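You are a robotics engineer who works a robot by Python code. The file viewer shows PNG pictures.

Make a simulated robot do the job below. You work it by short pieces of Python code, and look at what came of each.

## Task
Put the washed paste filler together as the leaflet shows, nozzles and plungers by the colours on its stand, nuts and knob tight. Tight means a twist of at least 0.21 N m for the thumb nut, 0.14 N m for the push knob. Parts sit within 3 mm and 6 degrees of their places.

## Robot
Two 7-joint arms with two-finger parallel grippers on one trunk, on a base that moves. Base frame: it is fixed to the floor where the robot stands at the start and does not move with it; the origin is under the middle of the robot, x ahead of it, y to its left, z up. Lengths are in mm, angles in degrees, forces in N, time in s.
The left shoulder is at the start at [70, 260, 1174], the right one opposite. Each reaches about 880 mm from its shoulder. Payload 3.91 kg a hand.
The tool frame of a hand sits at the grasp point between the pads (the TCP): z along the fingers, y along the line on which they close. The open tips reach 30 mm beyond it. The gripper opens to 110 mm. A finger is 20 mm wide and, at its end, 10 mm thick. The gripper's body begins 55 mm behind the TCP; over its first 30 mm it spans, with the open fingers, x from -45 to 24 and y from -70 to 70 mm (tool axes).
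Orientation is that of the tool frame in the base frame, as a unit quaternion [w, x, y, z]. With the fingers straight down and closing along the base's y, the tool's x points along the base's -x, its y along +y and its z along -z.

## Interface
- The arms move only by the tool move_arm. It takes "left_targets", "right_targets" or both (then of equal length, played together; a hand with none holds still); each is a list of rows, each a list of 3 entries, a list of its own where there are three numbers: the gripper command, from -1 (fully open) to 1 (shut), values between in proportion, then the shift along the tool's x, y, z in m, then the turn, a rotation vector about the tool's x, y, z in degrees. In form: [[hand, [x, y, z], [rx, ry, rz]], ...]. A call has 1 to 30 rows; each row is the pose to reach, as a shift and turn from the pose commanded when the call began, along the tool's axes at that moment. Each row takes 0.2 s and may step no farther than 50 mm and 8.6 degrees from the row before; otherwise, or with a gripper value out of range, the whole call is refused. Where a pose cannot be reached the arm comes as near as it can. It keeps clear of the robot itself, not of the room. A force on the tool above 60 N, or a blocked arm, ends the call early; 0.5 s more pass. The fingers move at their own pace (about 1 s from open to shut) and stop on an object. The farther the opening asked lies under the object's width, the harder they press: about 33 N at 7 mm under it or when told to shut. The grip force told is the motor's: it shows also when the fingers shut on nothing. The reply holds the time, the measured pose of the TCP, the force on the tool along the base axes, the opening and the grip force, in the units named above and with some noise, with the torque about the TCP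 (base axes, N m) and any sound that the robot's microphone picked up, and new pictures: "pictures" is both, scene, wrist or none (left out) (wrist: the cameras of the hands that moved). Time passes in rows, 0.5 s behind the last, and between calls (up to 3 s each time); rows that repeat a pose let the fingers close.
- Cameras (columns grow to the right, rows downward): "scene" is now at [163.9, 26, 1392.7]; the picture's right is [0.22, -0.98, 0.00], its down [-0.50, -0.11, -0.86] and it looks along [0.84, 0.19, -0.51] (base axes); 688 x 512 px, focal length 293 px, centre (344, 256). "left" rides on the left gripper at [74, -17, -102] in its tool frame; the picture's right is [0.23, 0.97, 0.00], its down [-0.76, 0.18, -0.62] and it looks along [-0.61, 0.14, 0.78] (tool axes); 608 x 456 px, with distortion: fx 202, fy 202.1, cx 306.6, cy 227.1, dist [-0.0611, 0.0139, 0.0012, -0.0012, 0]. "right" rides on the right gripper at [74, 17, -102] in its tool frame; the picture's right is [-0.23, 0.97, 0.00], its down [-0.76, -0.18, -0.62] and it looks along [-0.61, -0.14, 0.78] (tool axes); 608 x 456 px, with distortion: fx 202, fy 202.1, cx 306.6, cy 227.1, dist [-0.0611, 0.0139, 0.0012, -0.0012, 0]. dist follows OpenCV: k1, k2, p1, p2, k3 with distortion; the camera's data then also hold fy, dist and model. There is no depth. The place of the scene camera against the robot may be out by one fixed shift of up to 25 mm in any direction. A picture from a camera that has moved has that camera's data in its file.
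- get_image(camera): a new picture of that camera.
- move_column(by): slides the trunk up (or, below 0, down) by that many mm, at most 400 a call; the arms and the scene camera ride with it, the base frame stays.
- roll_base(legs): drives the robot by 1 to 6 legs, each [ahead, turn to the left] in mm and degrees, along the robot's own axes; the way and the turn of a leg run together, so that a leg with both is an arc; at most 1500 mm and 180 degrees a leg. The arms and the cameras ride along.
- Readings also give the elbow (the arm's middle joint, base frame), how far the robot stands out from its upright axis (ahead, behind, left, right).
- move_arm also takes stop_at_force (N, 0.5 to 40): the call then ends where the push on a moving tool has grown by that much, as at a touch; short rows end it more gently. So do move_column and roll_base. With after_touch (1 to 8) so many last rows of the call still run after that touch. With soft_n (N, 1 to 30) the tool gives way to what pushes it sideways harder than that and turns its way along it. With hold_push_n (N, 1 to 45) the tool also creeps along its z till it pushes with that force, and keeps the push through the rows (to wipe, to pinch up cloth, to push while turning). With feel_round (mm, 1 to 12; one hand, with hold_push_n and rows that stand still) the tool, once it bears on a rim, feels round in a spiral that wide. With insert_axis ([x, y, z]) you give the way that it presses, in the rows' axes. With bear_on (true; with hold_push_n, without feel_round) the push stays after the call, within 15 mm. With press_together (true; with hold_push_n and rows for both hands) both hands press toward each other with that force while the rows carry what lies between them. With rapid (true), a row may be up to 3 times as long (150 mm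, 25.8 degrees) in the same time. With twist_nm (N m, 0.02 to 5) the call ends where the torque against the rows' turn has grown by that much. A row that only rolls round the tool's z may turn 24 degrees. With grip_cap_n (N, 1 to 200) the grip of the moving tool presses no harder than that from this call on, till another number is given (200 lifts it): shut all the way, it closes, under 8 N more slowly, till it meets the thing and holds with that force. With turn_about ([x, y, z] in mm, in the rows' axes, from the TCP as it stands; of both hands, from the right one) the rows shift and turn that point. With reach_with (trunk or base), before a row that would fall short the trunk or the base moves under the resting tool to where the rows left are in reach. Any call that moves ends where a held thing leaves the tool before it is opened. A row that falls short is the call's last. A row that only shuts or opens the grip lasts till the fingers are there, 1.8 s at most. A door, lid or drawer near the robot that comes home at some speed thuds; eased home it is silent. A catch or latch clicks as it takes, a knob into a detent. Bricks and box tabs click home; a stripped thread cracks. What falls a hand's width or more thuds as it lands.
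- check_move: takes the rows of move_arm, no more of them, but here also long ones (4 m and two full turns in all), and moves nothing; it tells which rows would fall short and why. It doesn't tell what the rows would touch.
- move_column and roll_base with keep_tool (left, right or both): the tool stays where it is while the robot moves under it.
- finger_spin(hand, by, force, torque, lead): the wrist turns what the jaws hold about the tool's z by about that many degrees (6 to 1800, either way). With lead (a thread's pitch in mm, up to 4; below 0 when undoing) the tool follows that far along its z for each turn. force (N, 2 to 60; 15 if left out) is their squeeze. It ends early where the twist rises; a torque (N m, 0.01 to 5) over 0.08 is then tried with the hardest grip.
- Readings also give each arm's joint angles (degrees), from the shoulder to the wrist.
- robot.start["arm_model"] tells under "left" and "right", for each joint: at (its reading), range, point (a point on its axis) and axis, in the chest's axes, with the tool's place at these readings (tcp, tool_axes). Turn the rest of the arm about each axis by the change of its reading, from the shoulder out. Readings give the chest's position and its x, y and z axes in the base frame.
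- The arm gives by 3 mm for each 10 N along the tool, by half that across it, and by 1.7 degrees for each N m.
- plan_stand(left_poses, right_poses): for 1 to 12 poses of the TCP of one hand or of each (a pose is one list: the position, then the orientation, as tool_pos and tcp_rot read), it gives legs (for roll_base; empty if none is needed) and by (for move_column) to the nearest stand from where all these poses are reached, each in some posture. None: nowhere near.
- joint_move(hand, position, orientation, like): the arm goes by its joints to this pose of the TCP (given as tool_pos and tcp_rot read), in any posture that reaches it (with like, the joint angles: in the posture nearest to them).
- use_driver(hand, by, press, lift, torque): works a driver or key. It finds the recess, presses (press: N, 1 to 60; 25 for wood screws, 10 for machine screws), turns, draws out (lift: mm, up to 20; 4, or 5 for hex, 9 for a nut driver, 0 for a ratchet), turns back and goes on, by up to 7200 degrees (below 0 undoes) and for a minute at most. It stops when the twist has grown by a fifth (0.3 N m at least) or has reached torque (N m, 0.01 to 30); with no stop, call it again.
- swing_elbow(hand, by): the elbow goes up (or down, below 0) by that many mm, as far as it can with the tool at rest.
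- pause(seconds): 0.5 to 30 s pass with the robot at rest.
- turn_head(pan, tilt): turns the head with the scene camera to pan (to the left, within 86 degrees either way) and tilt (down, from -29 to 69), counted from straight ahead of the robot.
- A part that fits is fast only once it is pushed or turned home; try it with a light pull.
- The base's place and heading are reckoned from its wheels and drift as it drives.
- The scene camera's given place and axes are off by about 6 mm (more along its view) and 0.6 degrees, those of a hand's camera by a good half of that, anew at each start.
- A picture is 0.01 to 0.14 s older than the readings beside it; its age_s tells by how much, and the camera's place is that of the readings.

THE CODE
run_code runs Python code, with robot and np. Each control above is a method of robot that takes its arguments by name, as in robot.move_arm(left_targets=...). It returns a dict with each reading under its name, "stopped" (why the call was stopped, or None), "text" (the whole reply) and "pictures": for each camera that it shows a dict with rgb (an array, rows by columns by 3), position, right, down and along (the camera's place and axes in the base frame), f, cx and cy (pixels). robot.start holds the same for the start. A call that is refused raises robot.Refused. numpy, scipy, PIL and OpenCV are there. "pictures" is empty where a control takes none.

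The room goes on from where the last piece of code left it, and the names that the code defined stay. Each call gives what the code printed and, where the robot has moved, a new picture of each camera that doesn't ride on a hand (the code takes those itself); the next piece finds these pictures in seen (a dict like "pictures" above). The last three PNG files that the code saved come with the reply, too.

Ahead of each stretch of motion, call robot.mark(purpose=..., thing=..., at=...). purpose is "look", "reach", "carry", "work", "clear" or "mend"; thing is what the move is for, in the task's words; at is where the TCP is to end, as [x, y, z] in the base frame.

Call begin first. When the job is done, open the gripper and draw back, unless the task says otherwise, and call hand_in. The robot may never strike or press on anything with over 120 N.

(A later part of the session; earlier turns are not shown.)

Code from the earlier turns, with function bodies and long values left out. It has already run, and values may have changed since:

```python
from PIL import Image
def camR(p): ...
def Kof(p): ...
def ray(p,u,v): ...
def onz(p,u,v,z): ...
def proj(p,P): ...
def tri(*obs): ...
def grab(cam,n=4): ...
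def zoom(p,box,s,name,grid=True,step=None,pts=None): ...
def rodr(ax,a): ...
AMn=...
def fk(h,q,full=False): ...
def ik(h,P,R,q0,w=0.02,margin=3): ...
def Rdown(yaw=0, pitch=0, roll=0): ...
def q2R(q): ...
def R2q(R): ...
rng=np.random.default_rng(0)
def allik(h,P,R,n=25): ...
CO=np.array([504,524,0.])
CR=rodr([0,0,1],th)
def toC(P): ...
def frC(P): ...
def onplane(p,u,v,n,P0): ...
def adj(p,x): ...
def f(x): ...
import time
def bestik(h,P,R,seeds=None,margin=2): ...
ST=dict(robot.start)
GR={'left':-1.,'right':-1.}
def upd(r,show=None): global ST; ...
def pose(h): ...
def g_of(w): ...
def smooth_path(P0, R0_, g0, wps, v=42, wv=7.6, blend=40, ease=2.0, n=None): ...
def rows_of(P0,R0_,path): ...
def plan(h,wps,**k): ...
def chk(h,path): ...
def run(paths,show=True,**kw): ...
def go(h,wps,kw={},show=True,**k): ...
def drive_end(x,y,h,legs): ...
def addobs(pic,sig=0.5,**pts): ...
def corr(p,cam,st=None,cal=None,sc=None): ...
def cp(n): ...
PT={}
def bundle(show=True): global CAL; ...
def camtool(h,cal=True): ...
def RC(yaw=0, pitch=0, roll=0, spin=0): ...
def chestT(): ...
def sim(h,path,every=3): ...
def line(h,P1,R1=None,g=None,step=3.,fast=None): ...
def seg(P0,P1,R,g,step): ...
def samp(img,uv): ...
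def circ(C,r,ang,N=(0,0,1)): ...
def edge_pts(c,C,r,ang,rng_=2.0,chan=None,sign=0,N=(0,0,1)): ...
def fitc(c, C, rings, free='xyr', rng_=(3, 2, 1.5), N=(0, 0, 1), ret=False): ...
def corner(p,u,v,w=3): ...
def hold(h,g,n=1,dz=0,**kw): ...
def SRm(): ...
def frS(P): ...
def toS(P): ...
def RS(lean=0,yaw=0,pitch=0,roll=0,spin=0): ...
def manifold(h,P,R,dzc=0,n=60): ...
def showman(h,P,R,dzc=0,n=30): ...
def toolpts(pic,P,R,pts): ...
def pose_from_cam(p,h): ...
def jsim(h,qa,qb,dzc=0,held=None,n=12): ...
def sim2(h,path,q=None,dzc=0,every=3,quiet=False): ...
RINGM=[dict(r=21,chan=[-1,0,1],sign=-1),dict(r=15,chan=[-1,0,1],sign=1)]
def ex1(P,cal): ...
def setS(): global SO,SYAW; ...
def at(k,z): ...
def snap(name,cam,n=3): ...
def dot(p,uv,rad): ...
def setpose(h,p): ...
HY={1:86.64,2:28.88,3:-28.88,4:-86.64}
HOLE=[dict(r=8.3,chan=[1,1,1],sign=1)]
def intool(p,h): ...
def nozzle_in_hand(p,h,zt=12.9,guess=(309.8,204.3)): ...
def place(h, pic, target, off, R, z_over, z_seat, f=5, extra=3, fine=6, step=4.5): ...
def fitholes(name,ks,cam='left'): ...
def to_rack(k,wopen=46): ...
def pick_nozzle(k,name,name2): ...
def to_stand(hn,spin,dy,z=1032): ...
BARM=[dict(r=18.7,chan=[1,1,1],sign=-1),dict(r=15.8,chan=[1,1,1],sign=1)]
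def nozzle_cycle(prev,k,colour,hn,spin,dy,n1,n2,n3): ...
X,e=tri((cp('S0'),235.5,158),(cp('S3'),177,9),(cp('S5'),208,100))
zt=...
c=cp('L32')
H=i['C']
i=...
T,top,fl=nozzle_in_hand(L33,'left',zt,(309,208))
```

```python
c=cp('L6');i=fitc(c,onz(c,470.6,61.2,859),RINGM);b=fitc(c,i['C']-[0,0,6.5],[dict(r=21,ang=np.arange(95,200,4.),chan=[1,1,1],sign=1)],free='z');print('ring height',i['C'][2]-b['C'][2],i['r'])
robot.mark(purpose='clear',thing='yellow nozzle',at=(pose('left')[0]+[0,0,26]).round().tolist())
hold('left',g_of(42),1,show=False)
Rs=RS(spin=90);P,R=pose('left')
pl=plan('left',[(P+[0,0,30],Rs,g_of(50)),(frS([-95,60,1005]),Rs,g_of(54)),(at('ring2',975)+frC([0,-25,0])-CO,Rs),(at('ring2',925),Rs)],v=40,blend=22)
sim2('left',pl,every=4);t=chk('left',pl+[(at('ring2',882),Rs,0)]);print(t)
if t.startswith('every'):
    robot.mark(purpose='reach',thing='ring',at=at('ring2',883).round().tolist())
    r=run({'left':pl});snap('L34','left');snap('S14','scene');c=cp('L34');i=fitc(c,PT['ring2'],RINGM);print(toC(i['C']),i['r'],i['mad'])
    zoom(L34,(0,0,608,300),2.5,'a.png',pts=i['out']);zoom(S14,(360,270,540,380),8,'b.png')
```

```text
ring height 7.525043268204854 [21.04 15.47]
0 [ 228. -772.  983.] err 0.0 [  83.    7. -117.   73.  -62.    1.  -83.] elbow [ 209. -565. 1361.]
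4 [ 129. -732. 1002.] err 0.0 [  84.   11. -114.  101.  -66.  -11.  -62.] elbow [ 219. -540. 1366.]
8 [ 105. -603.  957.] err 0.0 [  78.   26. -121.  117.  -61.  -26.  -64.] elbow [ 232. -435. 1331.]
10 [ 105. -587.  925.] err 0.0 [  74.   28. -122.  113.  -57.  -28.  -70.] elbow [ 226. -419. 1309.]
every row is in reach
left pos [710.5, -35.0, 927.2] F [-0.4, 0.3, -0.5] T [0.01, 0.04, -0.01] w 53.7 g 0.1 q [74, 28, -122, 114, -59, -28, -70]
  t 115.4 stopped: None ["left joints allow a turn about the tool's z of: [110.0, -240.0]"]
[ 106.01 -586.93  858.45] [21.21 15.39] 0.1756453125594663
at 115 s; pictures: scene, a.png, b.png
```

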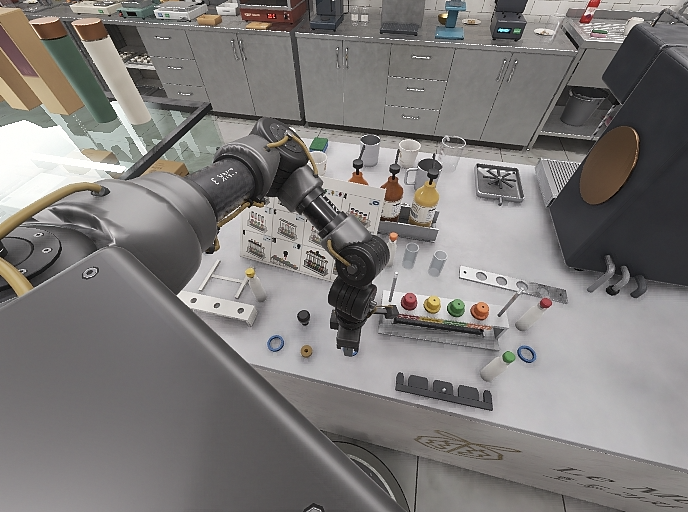

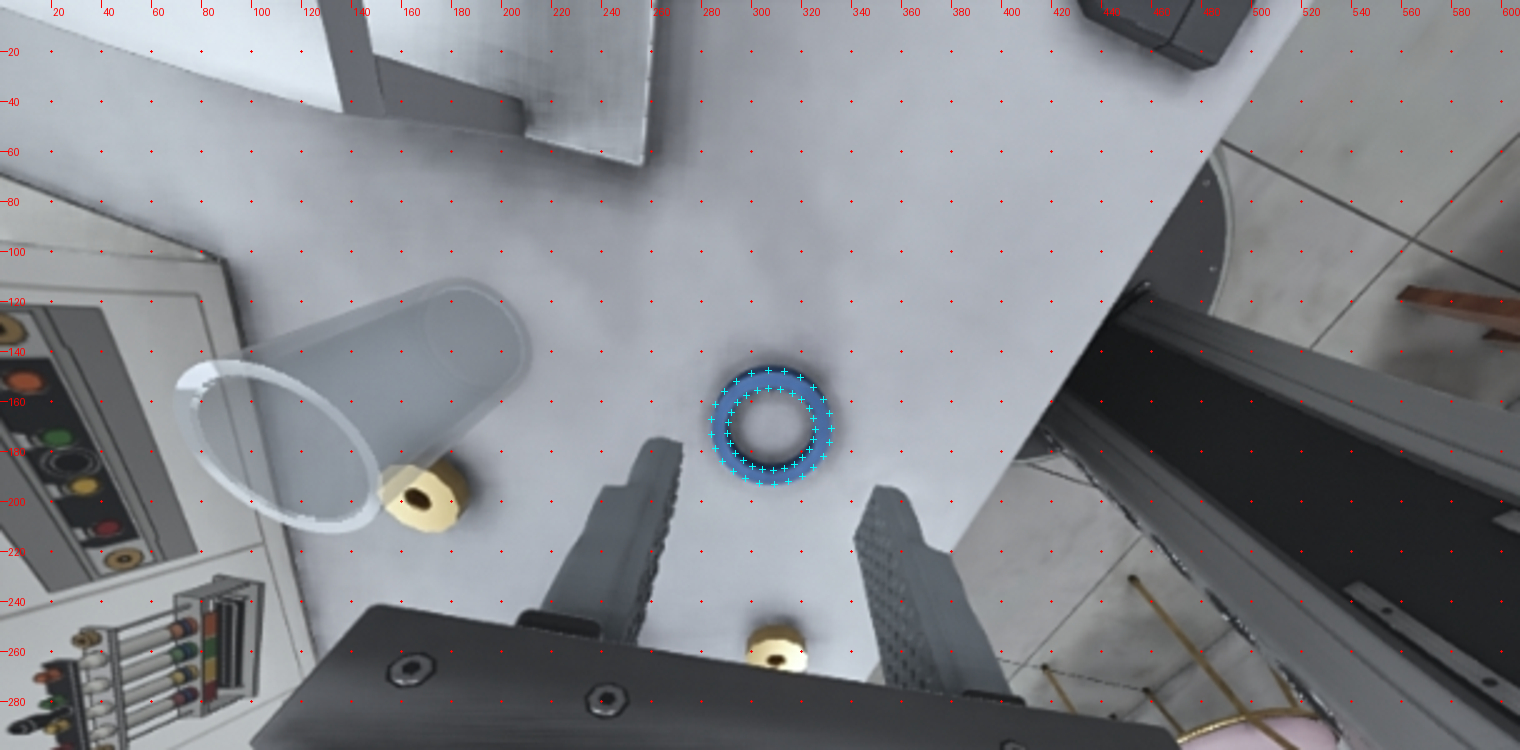

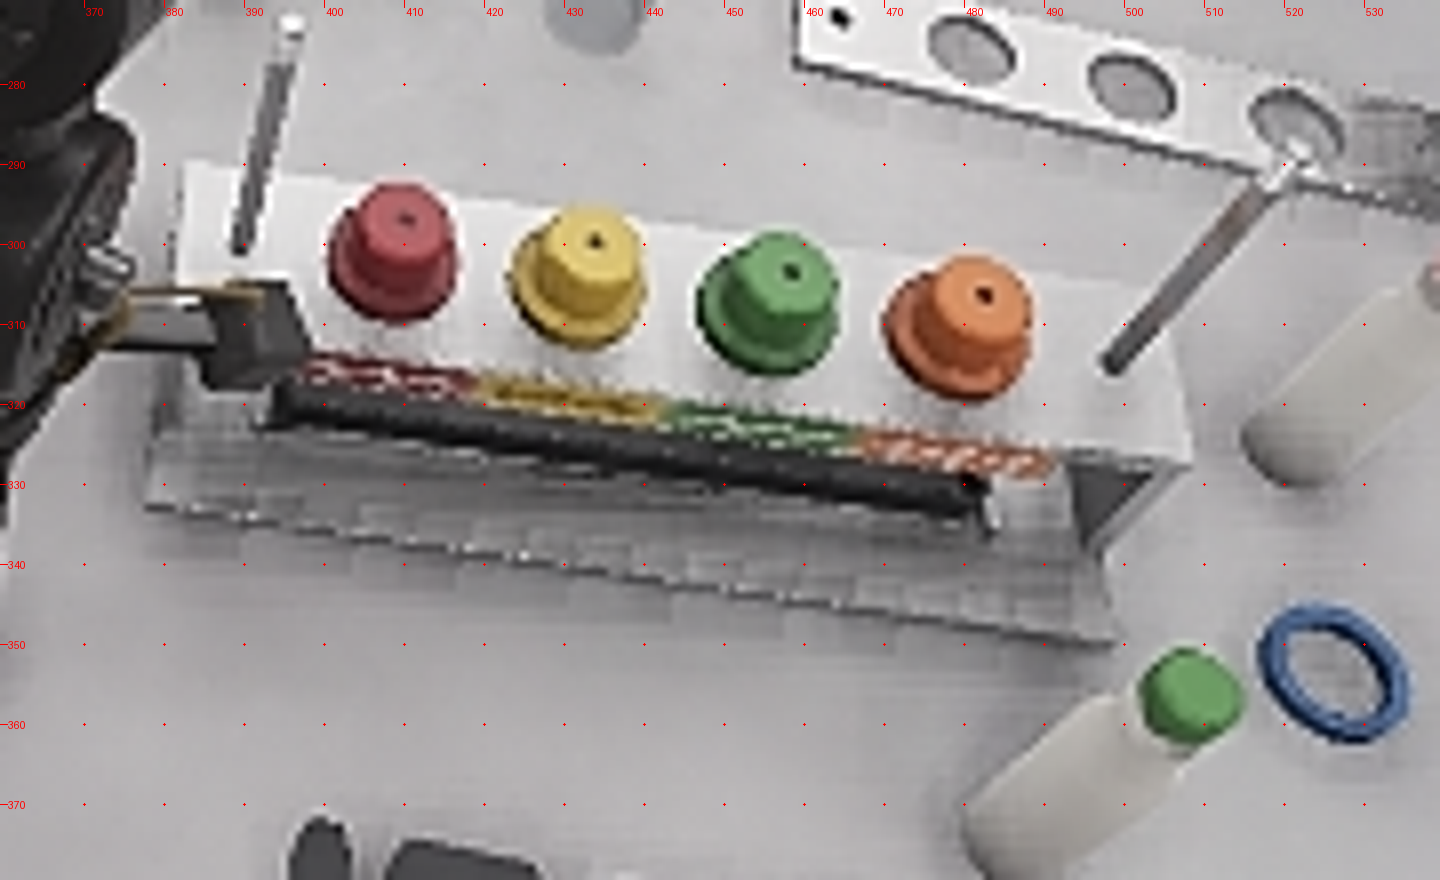

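```python
RINGM=[dict(r=21.1,chan=[-1,0,1],sign=-1),dict(r=15.2,chan=[-1,0,1],sign=1)]
c=cp('L34');C_=fitc(c,np.r_[PT['ring2'][:2],859.5],RINGM)['C'];addobs('L34',.3,ring2=proj(c,C_))
i=fitc(c,PT['b2'],BARM,rng_=(4,2,1.5));print('b2',toC(i['C']),i['r']);addobs('L34',.5,b2=i['uv'],nut2=dot(L34,(166.3,199),7),nut1=dot(L34,(309.3,263),4.5))
setpose('left',L34);A_=np.r_[C_[:2],890]
run({'left':plan('left',[(A_,Rs,g_of(50))],v=16)},show=False)
r=run({'left':[(A_-[0,0,1.5*k]+pose('left')[0]*0,Rs,GR['left']) for k in range(1,9)]} if False else {'left':seg(pose('left')[0],pose('left')[0]-[0,0,12],pose('left')[1],GR['left'],1.5)},stop_at_force=4)
snap('L35','left');print(toC(pose_from_cam(L35,'left')[0]))
r=hold('left',1,1,dz=0.8,grip_cap_n=15)
snap('L36','left')
def ring_in_hand(p,h,C0=(0,0,23.5),N=(0,0,-1),free='xyz'):
    ct=intool(p,h);ang=np.r_[np.arange(-55,56,3.),np.arange(130,231,3.)]
    i=fitc(ct,C0,[dict(r=21.1,chan=[-1,0,1],sign=-1,ang=ang),dict(r=15.2,chan=[-1,0,1],sign=1)],free=free,rng_=(4,2,1.5),N=N);print('ring in hand',i['C'],round(i['mad'],2),i['n']);return i
i=ring_in_hand(L36,'left');zoom(L36,(250,130,370,240),8,'a.png',pts=i['out'])
```

```text
b2 [ 210.02 -587.16  935.82] [19.17 16.39]
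left pos [711.8, -35.3, 879.8] F [0.7, 1.2, 3.4] T [-0.02, 0.11, -0.02] w 50.9 g 0.1 q [68, 27, -122, 106, -53, -30, -77]
  t 118.5 stopped: None ["left joints allow a turn about the tool's z of: [100.0, -260.0]"]
[ 105.23 -587.99  880.06]
left pos [711.5, -34.9, 879.8] F [-0.4, 1.0, 0.6] T [-0.03, -0.01, 0.01] w 41.1 g 13.2 q [68, 28, -122, 106, -53, -30, -77]
  t 119.6 stopped: None ["left joints allow a turn about the tool's z of: [100.0, -260.0]"]
ring in hand [-0.48  0.14 19.2 ] 0.36 [68, 86]
at 120 s; pictures: scene, a.png
```

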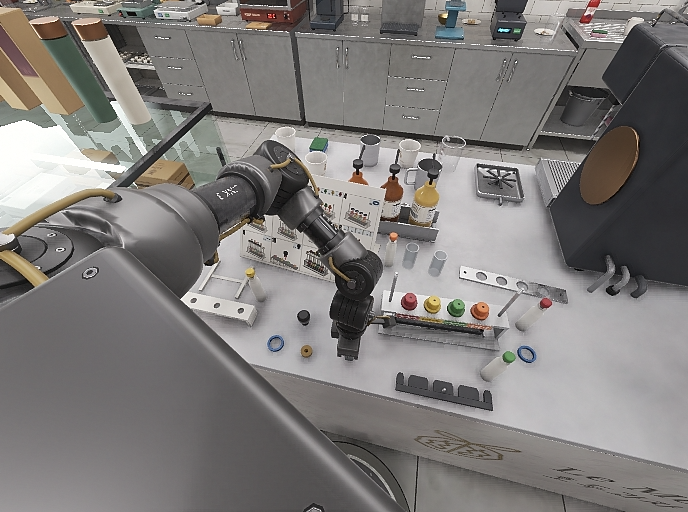

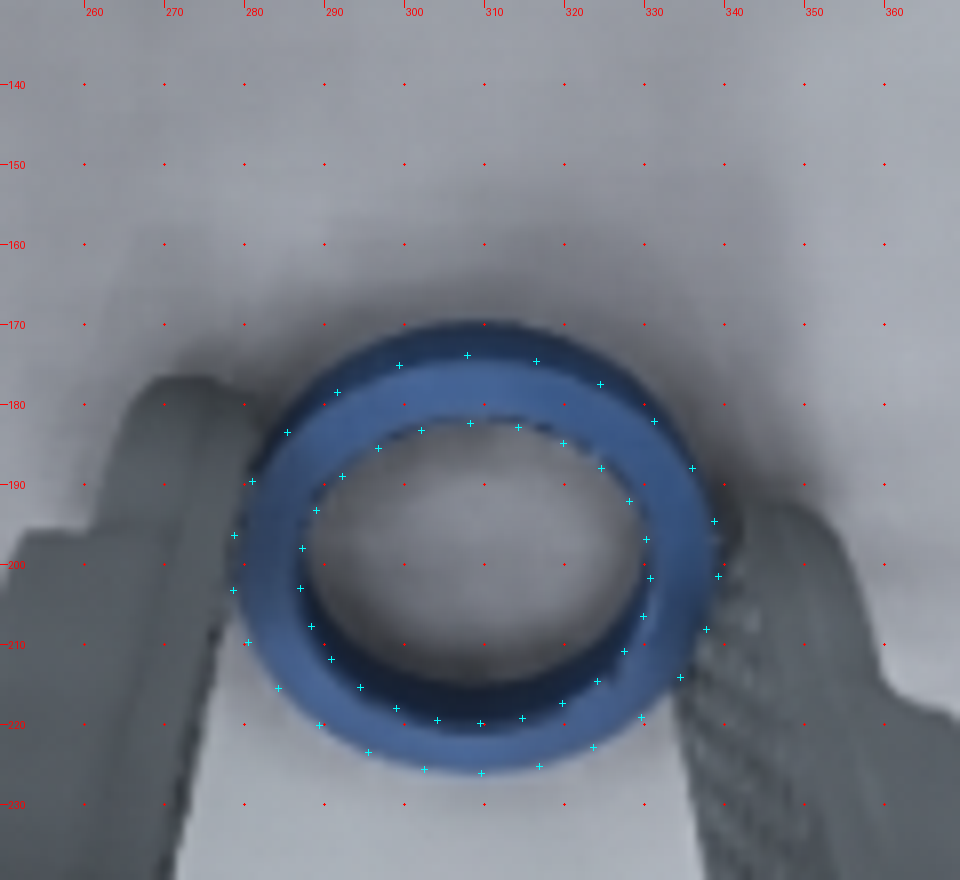

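```python
LUM=[.4,.5,.1]
def ring_in_hand(p,h,C0=(0,0,20.5),N=(0,0,-1),free='xy',a0=0):
    ct=intool(p,h);near=np.arange(-50,51,3.)+a0;far=np.arange(130,231,3.)+a0
    i=fitc(ct,C0,[dict(r=20.7,dz=-7.5,chan=LUM,sign=1,ang=near),dict(r=20.7,chan=LUM,sign=-1,ang=near),dict(r=15.4,chan=LUM,sign=1,ang=far),dict(r=15.4,dz=-7.5,chan=LUM,sign=-1,ang=far)],free=free,rng_=(3.5,2,1.5),N=N)
    print('ring in hand',i['C'],i['r'],round(i['mad'],2),i['n']);return i
i=ring_in_hand(L36,'left');i=ring_in_hand(L36,'left',free='xyz')
P,R=pose('left')
pl=plan('left',[(P+[0,0,70],Rs),(frS([-95,70,1010]),Rs),(frS([-25,HY[3]+8,1012]),Rs),(frS([0,HY[3]-1,1001]),Rs)],v=38,blend=22)
robot.mark(purpose='carry',thing='ring',at=frS([0,HY[3],966]).round().tolist())
r=run({'left':pl});snap('L37','left');i=ring_in_hand(L37,'left')
zoom(L37,(230,100,390,260),6,'a.png',pts=np.vstack([i['out'],proj(cp('L37'),frS([0,HY[3],962.3]))]))
```

```text
ring in hand [-1.1   0.36 20.5 ] [20.7 20.7 15.4 15.4] 0.26 [34, 34, 24, 34]
ring in hand [ 0.24 -0.07 17.33] [20.7 20.7 15.4 15.4] 0.08 [34, 34, 34, 34]
left pos [877.8, -251.9, 1002.8] F [-0.5, 1.1, 0.3] T [0.0, -0.01, 0.02] w 41.1 g 13.1 q [84, -3, -116, 60, -65, 6, -86]
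  t 122.5 stopped: None ["left joints allow a turn about the tool's z of: [100.0, -270.0]"]
ring in hand [-1.21  0.37 20.5 ] [20.7 20.7 15.4 15.4] 0.33 [20, 27, 27, 31]
at 122 s; pictures: scene, a.png
```

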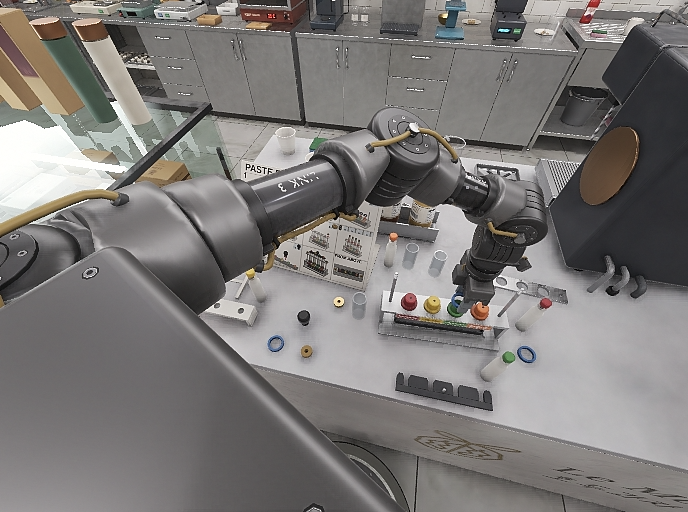

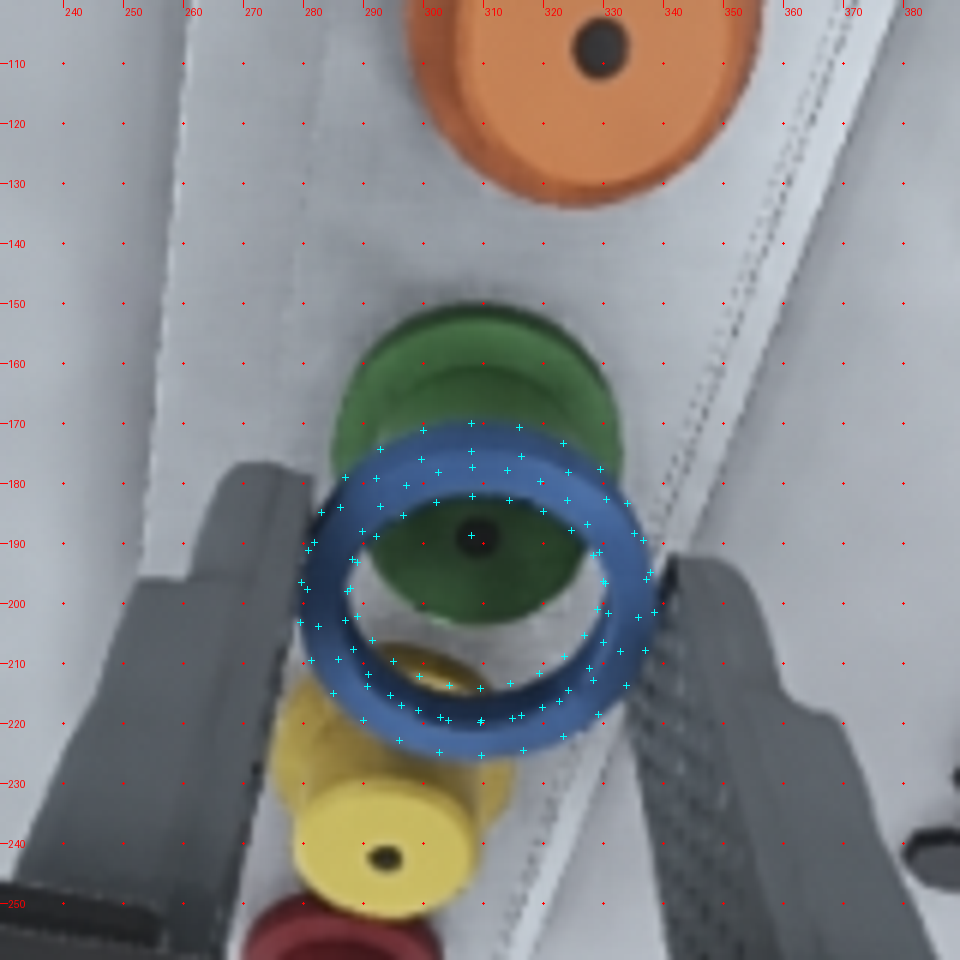

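```python
i=ring_in_hand(L36,'left',free='xyr');off=i['C']
c=cp('L37');N3=onz(c,*dot(L37,(309,189),5.5),962.3);N4=onz(c,*dot(L37,(329.5,107.3),8),962.3);N2=onz(c,*dot(L37,(293.7,242.4),5),962.3);print(toS(N2),toS(N3),toS(N4),toS(pose_from_cam(L37,'left')[0]))
r=place('left',L37,N3,off,Rs,pose_from_cam(L37,'left')[0][2]-4,938.2+28,f=4,step=3.5)
snap('L38','left');print(toS(pose_from_cam(L38,'left')[0]));zoom(L38,(230,100,390,260),6,'a.png')
```

```text
ring in hand [-1.37  0.39 20.5 ] [21.07 20.96 16.07 15.95] 0.08 [34, 34, 34, 34]
[ -0.03  29.5  962.3 ] [ -0.93 -28.77 962.3 ] [  0.07 -86.19 962.3 ] [  -0.76  -29.5  1001.65]
left pos [879.0, -253.1, 969.0] F [-0.7, 0.6, 0.5] T [0.01, -0.02, 0.03] w 41.1 g 12.3 q [80, -4, -118, 54, -62, 7, -88]
  t 125.7 stopped: stopped in row 14 (left hand): the force on the tool changed by as much as was asked; the commanded pose now lies on the row's line, as far along as the tool got ["left joints allow a turn about the tool's z of: [100.0, -290.0]", "stopped in row 14 (left hand): the force on the tool changed by as much as was asked; the commanded pose now lies on the row's line, as far along as the tool got"]
aim [ -0.54 -30.14 966.2 ] got [  0.61 -31.59 969.  ]
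[ -0.12 -31.28 968.18]
at 126 s; pictures: scene, a.png
```

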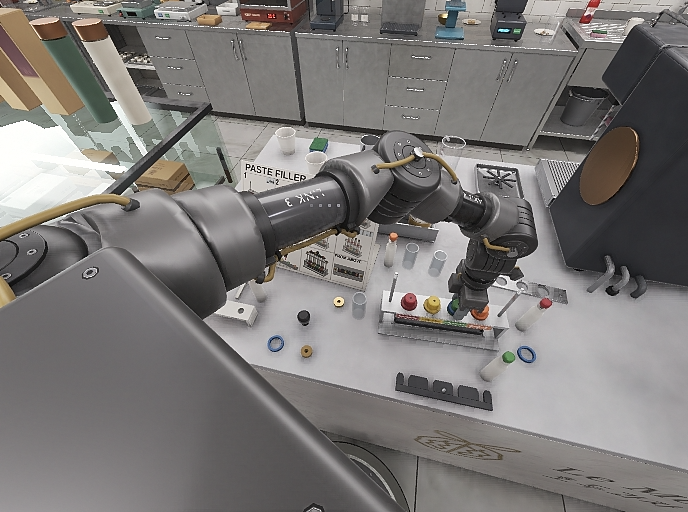

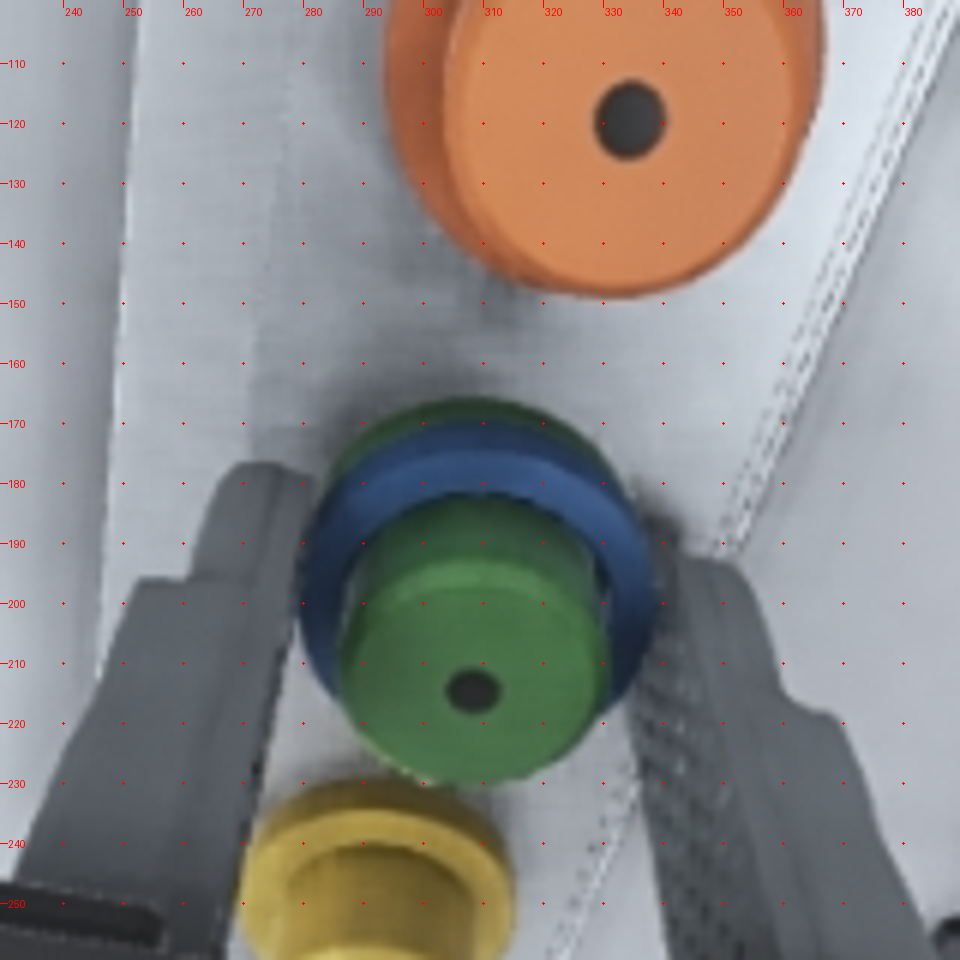

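```python
RINGM=[dict(r=21.3,chan=[-1,0,1],sign=-1),dict(r=15.7,chan=[-1,0,1],sign=1)]
def ring_in_hand(p,h,C0=(0,0,20.5),N=(0,0,-1),free='xy',a0=0):
    ct=intool(p,h);near=np.arange(-50,51,3.)+a0;far=np.arange(130,231,3.)+a0
    i=fitc(ct,C0,[dict(r=21.05,dz=-7.5,chan=LUM,sign=1,ang=near),dict(r=21,chan=LUM,sign=-1,ang=near),dict(r=16.05,chan=LUM,sign=1,ang=far),dict(r=16,dz=-7.5,chan=LUM,sign=-1,ang=far)],free=free,rng_=(3.5,2,1.5),N=N)
    print('ring in hand',i['C'],i['r'],round(i['mad'],2),i['n']);return i
robot.mark(purpose='clear',thing='ring',at=(pose('left')[0]+[0,0,35]).round().tolist())
hold('left',g_of(52),1,show=False);snap('L39','left')
P,R=pose('left');R1_=RC(spin=120)
pl=plan('left',[(P+[0,0,40],Rs),(frS([-95,30,1010]),Rs),(frC([85,-520,985]),RC(spin=110)),(at('ring1',960),R1_),(at('ring1',922),R1_)],v=42,blend=22)
sim2('left',pl,every=4);t=chk('left',pl+[(at('ring1',880),R1_,0)]);print(t)
if t.startswith('every'):
    robot.mark(purpose='reach',thing='ring',at=at('ring1',881).round().tolist())
    r=run({'left':pl});snap('L40','left');c=cp('L40');i=fitc(c,np.r_[PT['ring1'][:2],859.5],RINGM);print(toC(i['C']),i['r'],i['mad'])
    a=zoom(L39,(230,100,390,260),4,None);b=zoom(L40,(200,60,440,300),640/240,None,pts=i['out']);Image.fromarray(np.hstack([a,b])).save('a.png')
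```

```text
0 [ 230. -831.  978.] err 0.0 [  81.   -4. -117.   55.  -63.    7.  -88.] elbow [ 173. -626. 1346.]
4 [ 131. -762. 1009.] err 0.0 [  83.    7. -112.   96.  -68.   -9.  -62.] elbow [ 211. -562. 1365.]
8 [ 100. -600.  993.] err 0.0 [  80.   27. -117.  123.  -68.  -24.  -47.] elbow [ 236. -429. 1347.]
12 [  78. -437.  969.] err 0.0 [  73.   55. -122.  133.  -59.  -37.  -58.] elbow [ 192. -248. 1334.]
15 [  74. -393.  922.] err 0.0 [  64.   62. -123.  125.  -45.  -39.  -74.] elbow [ 158. -202. 1318.]
every row is in reach
left pos [648.8, 152.1, 921.8] F [0.0, -0.8, 0.3] T [-0.03, -0.02, 0.01] w 52.1 g 0.0 q [63, 63, -121, 125, -46, -39, -76]
  t 129.9 stopped: None ["left joints allow a turn about the tool's z of: [90.0, -250.0]"]
[  74.48 -392.75  859.5 ] [21.15 15.3 ] 0.18035891252265174
at 130 s; pictures: scene, a.png
```

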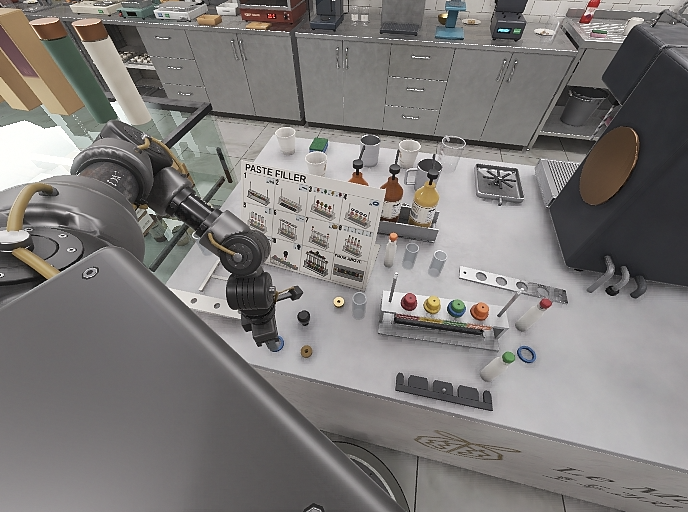

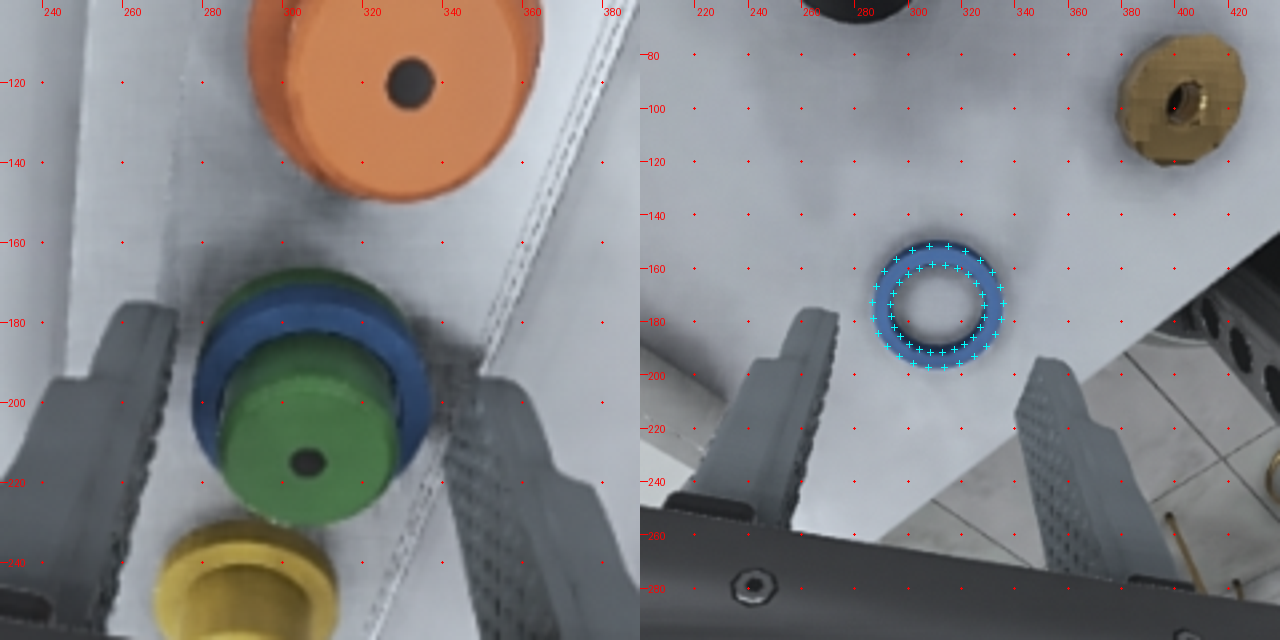

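```python
addobs('L40',.3,ring1=i['uv']);addobs('L40',.6,nut1=dot(L40,(404,97.5),10))
setpose('left',L40);A_=np.r_[i['C'][:2],880.8]
run({'left':plan('left',[(A_,R1_,g_of(50))],v=14)})
r=hold('left',1,1,grip_cap_n=15);snap('L41','left');zr=pose_from_cam(L41,'left')[0][2]-859.5;print(zr)
i=ring_in_hand(L41,'left',(0,0,zr),free='xyz');i=ring_in_hand(L41,'left',(0,0,(zr+i['C'][2])/2));off=i['C']
P,R=pose('left')
pl=plan('left',[(P+[0,0,70],R),(frC([90,-520,990]),RC(spin=110)),(frS([-95,85,1010]),Rs),(frS([-25,HY[2]+8,1012]),Rs),(frS([0,HY[2]+off[0],1001]),Rs)],v=40,blend=22)
if ST['left_gripper_width']>39:
    robot.mark(purpose='carry',thing='ring',at=frS([0,HY[2],968]).round().tolist())
    r=run({'left':pl});snap('L42','left');i=ring_in_hand(L42,'left',off)
    zoom(L42,(230,100,390,260),6,'a.png',pts=np.vstack([i['out'],proj(cp('L42'),frS([0,HY[2],962.3]))]))
```

```text
left pos [647.1, 150.5, 880.7] F [0.2, -0.1, -0.6] T [0.0, -0.01, 0.0] w 50.1 g 0.1 q [57, 60, -120, 118, -39, -39, -81]
  t 131.1 stopped: None ["left joints allow a turn about the tool's z of: [90.0, -250.0]"]
left pos [647.3, 150.4, 880.6] F [0.1, -0.2, 0.0] T [-0.03, -0.02, -0.02] w 40.8 g 12.7 q [57, 60, -120, 118, -39, -39, -81]
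  t 132.1 stopped: None ["left joints allow a turn about the tool's z of: [90.0, -250.0]"]
20.39652773408443
ring in hand [-1.1   0.61 22.85] [21.05 21.   16.05 16.  ] 0.13 [34, 34, 34, 28]
ring in hand [-0.54  0.47 21.62] [21.05 21.   16.05 16.  ] 0.18 [34, 34, 34, 30]
left pos [862.5, -195.1, 1004.0] F [0.4, -0.1, -0.8] T [-0.02, -0.04, 0.0] w 40.8 g 12.6 q [83, 8, -112, 76, -66, -2, -82]
  t 135.8 stopped: None ["left joints allow a turn about the tool's z of: [110.0, -260.0]"]
ring in hand [-0.67  0.45 21.62] [21.05 21.   16.05 16.  ] 0.1 [34, 26, 34, 21]
at 136 s; pictures: scene, a.png
```

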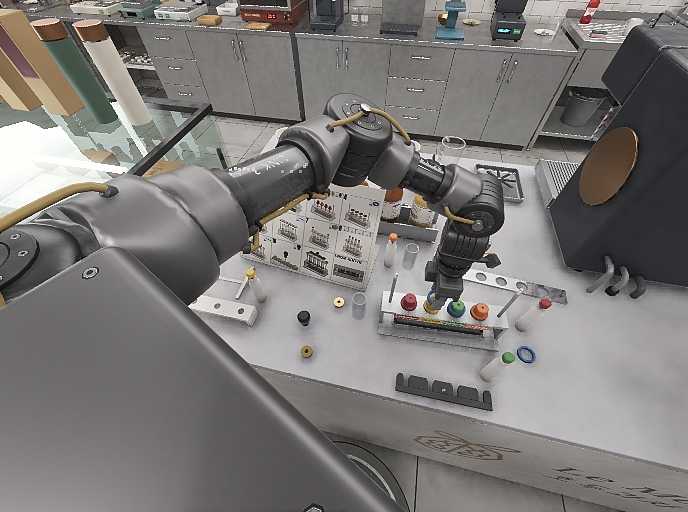

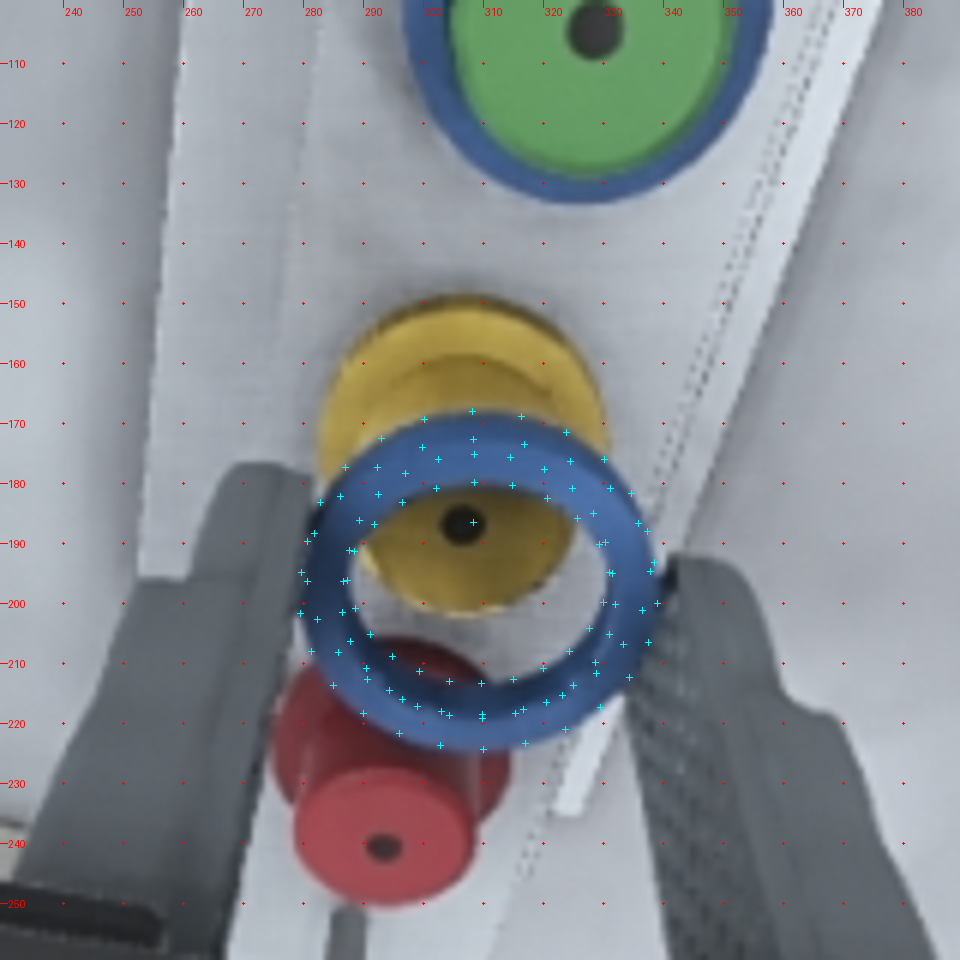

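```python
c=cp('L42');N2=onz(c,*dot(L42,(306.3,187),5.5),962.3);print(toS(N2),toS(onz(c,*dot(L42,(328.3,104.8),8),962.3)),toS(onz(c,*dot(L42,(293.3,240.6),5),962.3)))
r=place('left',L42,N2,i['C'],Rs,pose_from_cam(L42,'left')[0][2]-4,968.5,f=4,step=3.5)
snap('L43','left');print(toS(pose_from_cam(L43,'left')[0]));zoom(L43,(230,100,390,260),4,'a.png')
print(ST['right_tool_pos'],toC(ST['right_tool_pos']),ST['right_joint angles'],toC(ST['right_elbow']))
for sp in (55,235):
    print(sp);showman('right',at('ring3',881),RC(spin=sp),0,16)
print('h4');showman('right',frS([0,HY[4],968]),RS(spin=90),0,16)
```

```text
[  1.22  29.41 962.3 ] [  0.7  -28.75 962.3 ] [  0.8   87.28 962.3 ]
left pos [863.7, -195.0, 968.5] F [-0.1, -1.1, -0.7] T [0.01, -0.03, 0.02] w 40.8 g 12.6 q [80, 6, -114, 71, -64, -2, -86]
  t 139.3 stopped: stopped in row 15 (left hand): the force on the tool changed by as much as was asked; the commanded pose now lies on the row's line, as far along as the tool got ["left joints allow a turn about the tool's z of: [100.0, -270.0]", "stopped in row 15 (left hand): the force on the tool changed by as much as was asked; the commanded pose now lies on the row's line, as far along as the tool got"]
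aim [  1.66  28.74 968.5 ] got [ -0.44  28.48 968.5 ]
[ -0.45  27.35 968.79]
[497.0, -609.2, 1368.3] [ -207.56 -1114.05  1368.3 ] [168.9, 60.9, -135.4, 141.8, -83.0, 41.3, -111.0] [ -439.56 -1206.83  1616.9 ]
55
    [ 38.  -5.  -9.  43. -12. -82. -58.] elbow [-108. -964. 1145.]
    [ 38. -10.  -7.  42.  20. -81. -88.] elbow [ -97. -936. 1149.]
    [ 51.  -0. -29.  23. -51. -61. -14.] elbow [  -69. -1009.  1206.]
    [ 68. -15. 124.  24.  51.  24. 166.] elbow [ -21. -968. 1264.]
    [  68.   -6. -133.   24.  -51.   24.   56.] elbow [ -24. -981. 1264.]
235
    [ 39.  -4. -10.  42. -18. -81. 128.] elbow [-107. -970. 1148.]
    [ 40. -12.  -4.  38.  32. -77.  79.] elbow [ -84. -927. 1161.]
    [ 43.  -2. -14.  36. -36. -76. 146.] elbow [ -97. -991. 1165.]
    [ 54.  -0. -35.  19. -53. -55. 170.] elbow [  -59. -1008.  1220.]
    [ 59. -15.  36.   4.  54. -41.  50.] elbow [ -24. -959. 1254.]
    [ 66. -13. 121.  18.  53.  24. -10.] elbow [ -27. -977. 1256.]
    [  71.   -5. -141.   31.  -44.   26. -114.] elbow [ -22. -992. 1277.]
h4
    [ 40. -17. -18.  51.  -6. -94. -88.] elbow [ -76. -891. 1167.]
    [  41.  -19.  -22.   49.   22.  -93. -112.] elbow [ -72. -877. 1172.]
    [ 60. -13. -34.  21. -65. -65. -27.] elbow [ -17. -936. 1261.]
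    [ 66. -16. -48.  11. -67. -49. -22.] elbow [  -2. -920. 1293.]
    [  76.  -19. -126.   25.  -63.   21.   25.] elbow [   7. -901. 1318.]
at 139 s; pictures: scene, a.png
```

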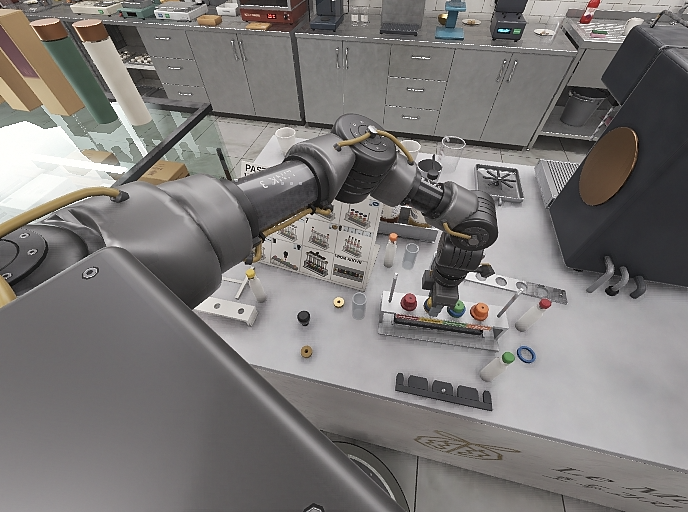

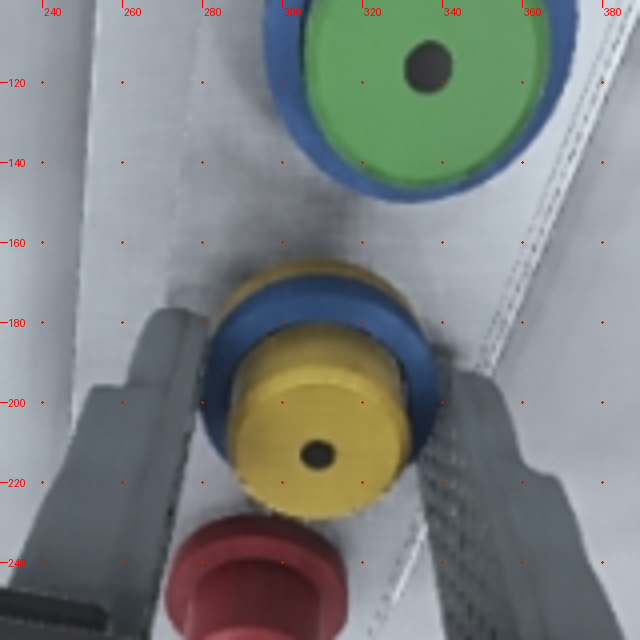

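```python
def arm_spheres(h,q,c,A,w=50):
    P,R,pts,axs=fk(h,q,True);S=[]
    def cap(a,b,r,n,tag): S.extend((a+(b-a)*t,r,tag) for t in np.linspace(0,1,n))
    cap(pts[1],pts[3],58,7,'upper');cap(pts[3]-axs[3]*25,pts[3]+axs[3]*25,58,2,'elbow');cap(pts[3],pts[4],46,6,'fore')
    cap(pts[4]-axs[4]*25,pts[4]+axs[4]*25,48,3,'j5');cap(pts[5]-axs[5]*22,pts[5]+axs[5]*22,46,3,'j6');cap(pts[5],P-R[:,2]*125,40,3,'wrist')
    T=lambda x,y,z:P+R@np.array([x,y,z],float)
    for z in(-72,-95):
        for x in(-10,10): cap(T(x,-39,z),T(x,39,z),17,5,'housing')
    cap(T(-34,0,-72),T(-34,0,-98),14,3,'block');s=-1 if h=='left' else 1
    cap(T(80,17*s,-115),T(35,8*s,-130),17,3,'camera')
    for y in(-1,1): cap(T(0,y*(w/2+6),15),T(0,y*(w/2+9),-50),11,5,'finger')
    return np.array([toC(A@p+c) for p,_,_ in S]),np.array([r for _,r,_ in S]),[t for *_,t in S]
def d_quad(X,O,e1,e2):
    e2=e2-e1*(e1@e2)/(e1@e1);u=np.clip((X-O)@e1/(e1@e1),0,1);v=np.clip((X-O)@e2/(e2@e2),0,1);return np.linalg.norm(X-O-u[:,None]*e1-v[:,None]*e2,axis=1)
def d_cyl(X,c,r,z1): return np.hypot(np.clip(np.linalg.norm(X[:,:2]-c,axis=1)-r,0,None),np.clip(X[:,2]-z1,0,None))
def d_box(X,lo,hi): return np.linalg.norm(np.clip(np.maximum(np.array(lo)-X,X-np.array(hi)),0,None),axis=1)
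for k in('lTL','lTR','lBL','b1','ring4','pO','pR','pG'): print(k,toC(PT[k]))
lTL,lTR=toC(PT['lTL']),toC(PT['lTR']);lBL=np.array([320,-175,854.])
OB=dict(leaf=lambda X:d_quad(X,lBL,lTL-lBL,lTR-lTL),strut=lambda X:d_quad(X,np.array([494,-271,855.]),np.array([-65,5,190.]),(lTR-lTL)*.6),
 case=lambda X:d_box(X,[-58,26,0],[715,900,1150]),bottles=lambda X:d_box(X,[230,35,1150],[420,900,1400]),cups=lambda X:d_cyl(X,np.array([617,-337]),45,1060),
 counter=lambda X:d_box(X,[10,-2000,0],[900,2,852])+8*0,caddy=lambda X:d_box(X,[490,-740,852],[620,-440,930]),syrup=lambda X:d_box(X,[505,-730,852],[600,-450,1110]),espresso=lambda X:d_box(X,[500,-1900,852],[1000,-1100,1400]),
 postL=lambda X:d_cyl(X,toC(frS([0,135,0]))[:2],4,1057),postR=lambda X:d_cyl(X,toC(frS([0,-135,0]))[:2],4,1057))
for k,r_,z in(('b1',19,937),('b2',19,937),('b3',19,937),('b4',19,937),('pY',16,987),('pO',16,987),('pG',16,987),('pR',16,987)):
    OB[k]=(lambda c_,r_,z:lambda X:d_cyl(X,c_,r_,z))(toC(PT[k])[:2],r_,z)
def clear(h,q,dzc=0,w=50,skip=()):
    c,A=chestT();X,r,tag=arm_spheres(h,q,c+[0,0,dzc],A,w);out=[]
    for k,f in OB.items():
        if k in skip: continue
        d=f(X)-r
        if k=='counter': d=np.where(np.array(tag)=='finger',99,d)
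        j=d.argmin();out.append((round(float(d[j])),k,tag[j]))
    return sorted(out)
R4c=toC(PT['ring4']);c0,A0=chestT()
def tipgrasp(C,R,pitch,zc=852.6,ahead=0):
    # TCP so that the pads' lowest corner is just over the counter and the pad's patch is centred on C
    p=np.radians(pitch);corner=np.array([-9.5,0,27.5]);fw=R[:,2]*[1,1,0];fw/=np.linalg.norm(fw)
    sh=3.5*(1/np.tan(p)-np.tan(p))/2 if pitch>15 else 9
    return np.r_[C[:2],zc]-fw*(sh+ahead)-R@corner
for zs in(1100,1200):
  for pitch in(50,60):
    for yaw in(-25,-35,-45):
        R=RC(yaw=yaw,pitch=pitch,spin=180);P=tipgrasp(PT['ring4'],R,pitch);dz=zs-c0[2]
        M=manifold('left',P,R,dz,10)
        best=sorted([(min(x[0] for x in clear('left',q,dz) if x[1]!='counter'),i) for i,q in enumerate(M)])[-1:] 
        for _,i in best: print(zs,pitch,yaw,len(M),M[i].round(0),clear('left',M[i],dz)[:3])
```

```text
lTL [ 472.57 -188.18 1116.4 ]
lTR [ 428.   -606.52 1117.33]
lBL [ 317.65 -177.53  861.22]
b1 [317.43 -66.73 940.1 ]
ring4 [ 584.33 -219.82  861.02]
pO [ 396.75 -646.18  988.86]
pR [  265.37 -1022.45   986.24]
pG [ 112.13 -923.5   985.33]
1100 50 -25 8 [  88.   71. -102.   50.  -29.   20.  -96.] [(-3, 'leaf', 'j6'), (32, 'counter', 'block'), (36, 'strut', 'housing')]
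1100 50 -35 5 [ 64.  51.  46.  13. -51. -60. 155.] [(2, 'leaf', 'j6'), (4, 'pY', 'elbow'), (23, 'b1', 'j5')]
1100 50 -45 2 [  81.   56. -122.   12.   -3.   65.  -88.] [(-22, 'leaf', 'j5'), (11, 'pY', 'elbow'), (32, 'counter', 'block')]
1100 60 -25 7 [ 67.  75. -78.  56. -19.  17. -99.] [(1, 'leaf', 'j6'), (15, 'counter', 'block'), (35, 'strut', 'housing')]
1100 60 -35 8 [  67.   64.  -53.   26.  -50.   29. -137.] [(11, 'leaf', 'j5'), (15, 'counter', 'block'), (31, 'pY', 'elbow')]
1100 60 -45 3 [  75.   60. -107.   17.    1.   61.  -91.] [(-6, 'leaf', 'j5'), (15, 'counter', 'block'), (23, 'pY', 'elbow')]
1200 50 -25 7 [ 69.  65. -97.  40. -14.  25. -93.] [(-4, 'leaf', 'j6'), (32, 'counter', 'block'), (36, 'strut', 'housing')]
1200 50 -35 3 [  68.   56. -120.   18.   13.   46.  -72.] [(-16, 'leaf', 'j5'), (32, 'counter', 'block'), (49, 'strut', 'housing')]
1200 60 -25 7 [  48.   65.  -59.   42.  -17.   22. -109.] [(-2, 'leaf', 'j6'), (15, 'counter', 'block'), (35, 'strut', 'housing')]
1200 60 -35 5 [ 59.  58. -96.  20.   9.  46. -86.] [(-13, 'leaf', 'j5'), (15, 'counter', 'block'), (31, 'b1', 'j5')]
at 139 s; pictures: none, as the robot has not moved
```

```python
from scipy.optimize import minimize
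def standT(a,b,hd,z): return frC([a,b,z]),CR@rodr([0,0,1],np.radians(hd))
def opt_grasp(a,b,hd,pmax,n=3):
    best=None;rg=AMn['left']['rg']
    def geo(x):
        c,A=standT(a,b,hd,x[7]*10);P,R=fk('left',x[:7]);return c,A,A@P+c,A@R
    def eq(x):
        c,A,P,R=geo(x);pit=np.degrees(np.arccos(-R[2,2]));return np.r_[(P-tipgrasp(PT['ring4'],R,max(pit,20)))/10,R[2,1]*20]
    def ine(x):
        c,A,P,R=geo(x);X,r,tag=arm_spheres('left',x[:7],c,A,50);o=[]
        for k in('leaf','strut','case','bottles','cups','b1','pY'): o.append(OB[k](X)-r-x[8])
        return np.r_[np.concatenate(o)/10,(pmax-np.degrees(np.arccos(-R[2,2])))/5,R[2,0]]
    for s in range(n):
        x0=np.r_[np.array([90,45,-110,35,-20,40,-90])+rng.normal(0,12,7)*(s>0),115,10]
        r=minimize(lambda x:-x[8]/10,x0,method='SLSQP',bounds=[(40,160),(-15,80),(-138,-20),(25,140),(-76,76),(-100,100),(-165,165),(108,140),(-50,60)],constraints=[dict(type='eq',fun=eq),dict(type='ineq',fun=ine)],options=dict(maxiter=60,ftol=1e-3))
        if np.abs(eq(r.x)).max()<.1 and ine(r.x).min()>-.1 and (best is None or r.x[8]>best[8]): best=r.x
    if best is None: return None
    c,A,P,R=geo(best);z=CR.T@R[:,2];return best.round(0).tolist(),'pitch %.0f yaw %.0f'%(np.degrees(np.arccos(-z[2])),np.degrees(np.arctan2(z[1],z[0])))
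t=time.time()
for b,hd in((-623,-25),(-520,-25),(-520,-35),(-450,-25),(-450,-35),(-400,-40)):
    for pm in(45,58): print(b,hd,pm,opt_grasp(-308,b,hd,pm,1))
    if time.time()-t>100: break
print(time.time()-t)
```

```text
-623 -25 45 ([99.0, 36.0, -138.0, 30.0, -63.0, -4.0, -10.0, 108.0, -50.0], 'pitch 45 yaw 55')
-623 -25 58 ([95.0, 33.0, -138.0, 30.0, -66.0, -15.0, -2.0, 108.0, -33.0], 'pitch 56 yaw 60')
-520 -25 45 ([92.0, 58.0, -138.0, 53.0, -2.0, 19.0, -71.0, 119.0, 2.0], 'pitch 45 yaw -31')
-520 -25 58 ([90.0, 54.0, -138.0, 25.0, 19.0, 62.0, -71.0, 108.0, 39.0], 'pitch 51 yaw -59')
-520 -35 45 ([74.0, 44.0, -117.0, 26.0, -52.0, -5.0, -14.0, 129.0, -24.0], 'pitch 34 yaw 47')
-520 -35 58 ([74.0, 44.0, -117.0, 26.0, -52.0, -5.0, -14.0, 129.0, -24.0], 'pitch 34 yaw 47')
-450 -25 45 ([100.0, 56.0, -122.0, 49.0, -27.0, 36.0, -97.0, 109.0, 13.0], 'pitch 45 yaw -51')
-450 -25 58 ([76.0, 55.0, -107.0, 42.0, -8.0, 38.0, -98.0, 118.0, 34.0], 'pitch 54 yaw -52')
-450 -35 45 ([109.0, 43.0, -138.0, 52.0, -70.0, -4.0, 1.0, 108.0, -28.0], 'pitch 36 yaw 48')
-450 -35 58 ([109.0, 43.0, -138.0, 52.0, -70.0, -4.0, 1.0, 108.0, -28.0], 'pitch 36 yaw 48')
-400 -40 45 ([99.0, 41.0, -137.0, 25.0, -73.0, 23.0, -10.0, 112.0, -31.0], 'pitch 18 yaw 52')
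-400 -40 58 ([99.0, 41.0, -137.0, 25.0, -73.0, 23.0, -10.0, 112.0, -31.0], 'pitch 18 yaw 52')
5.015962362289429
at 139 s; pictures: none, as the robot has not moved
```

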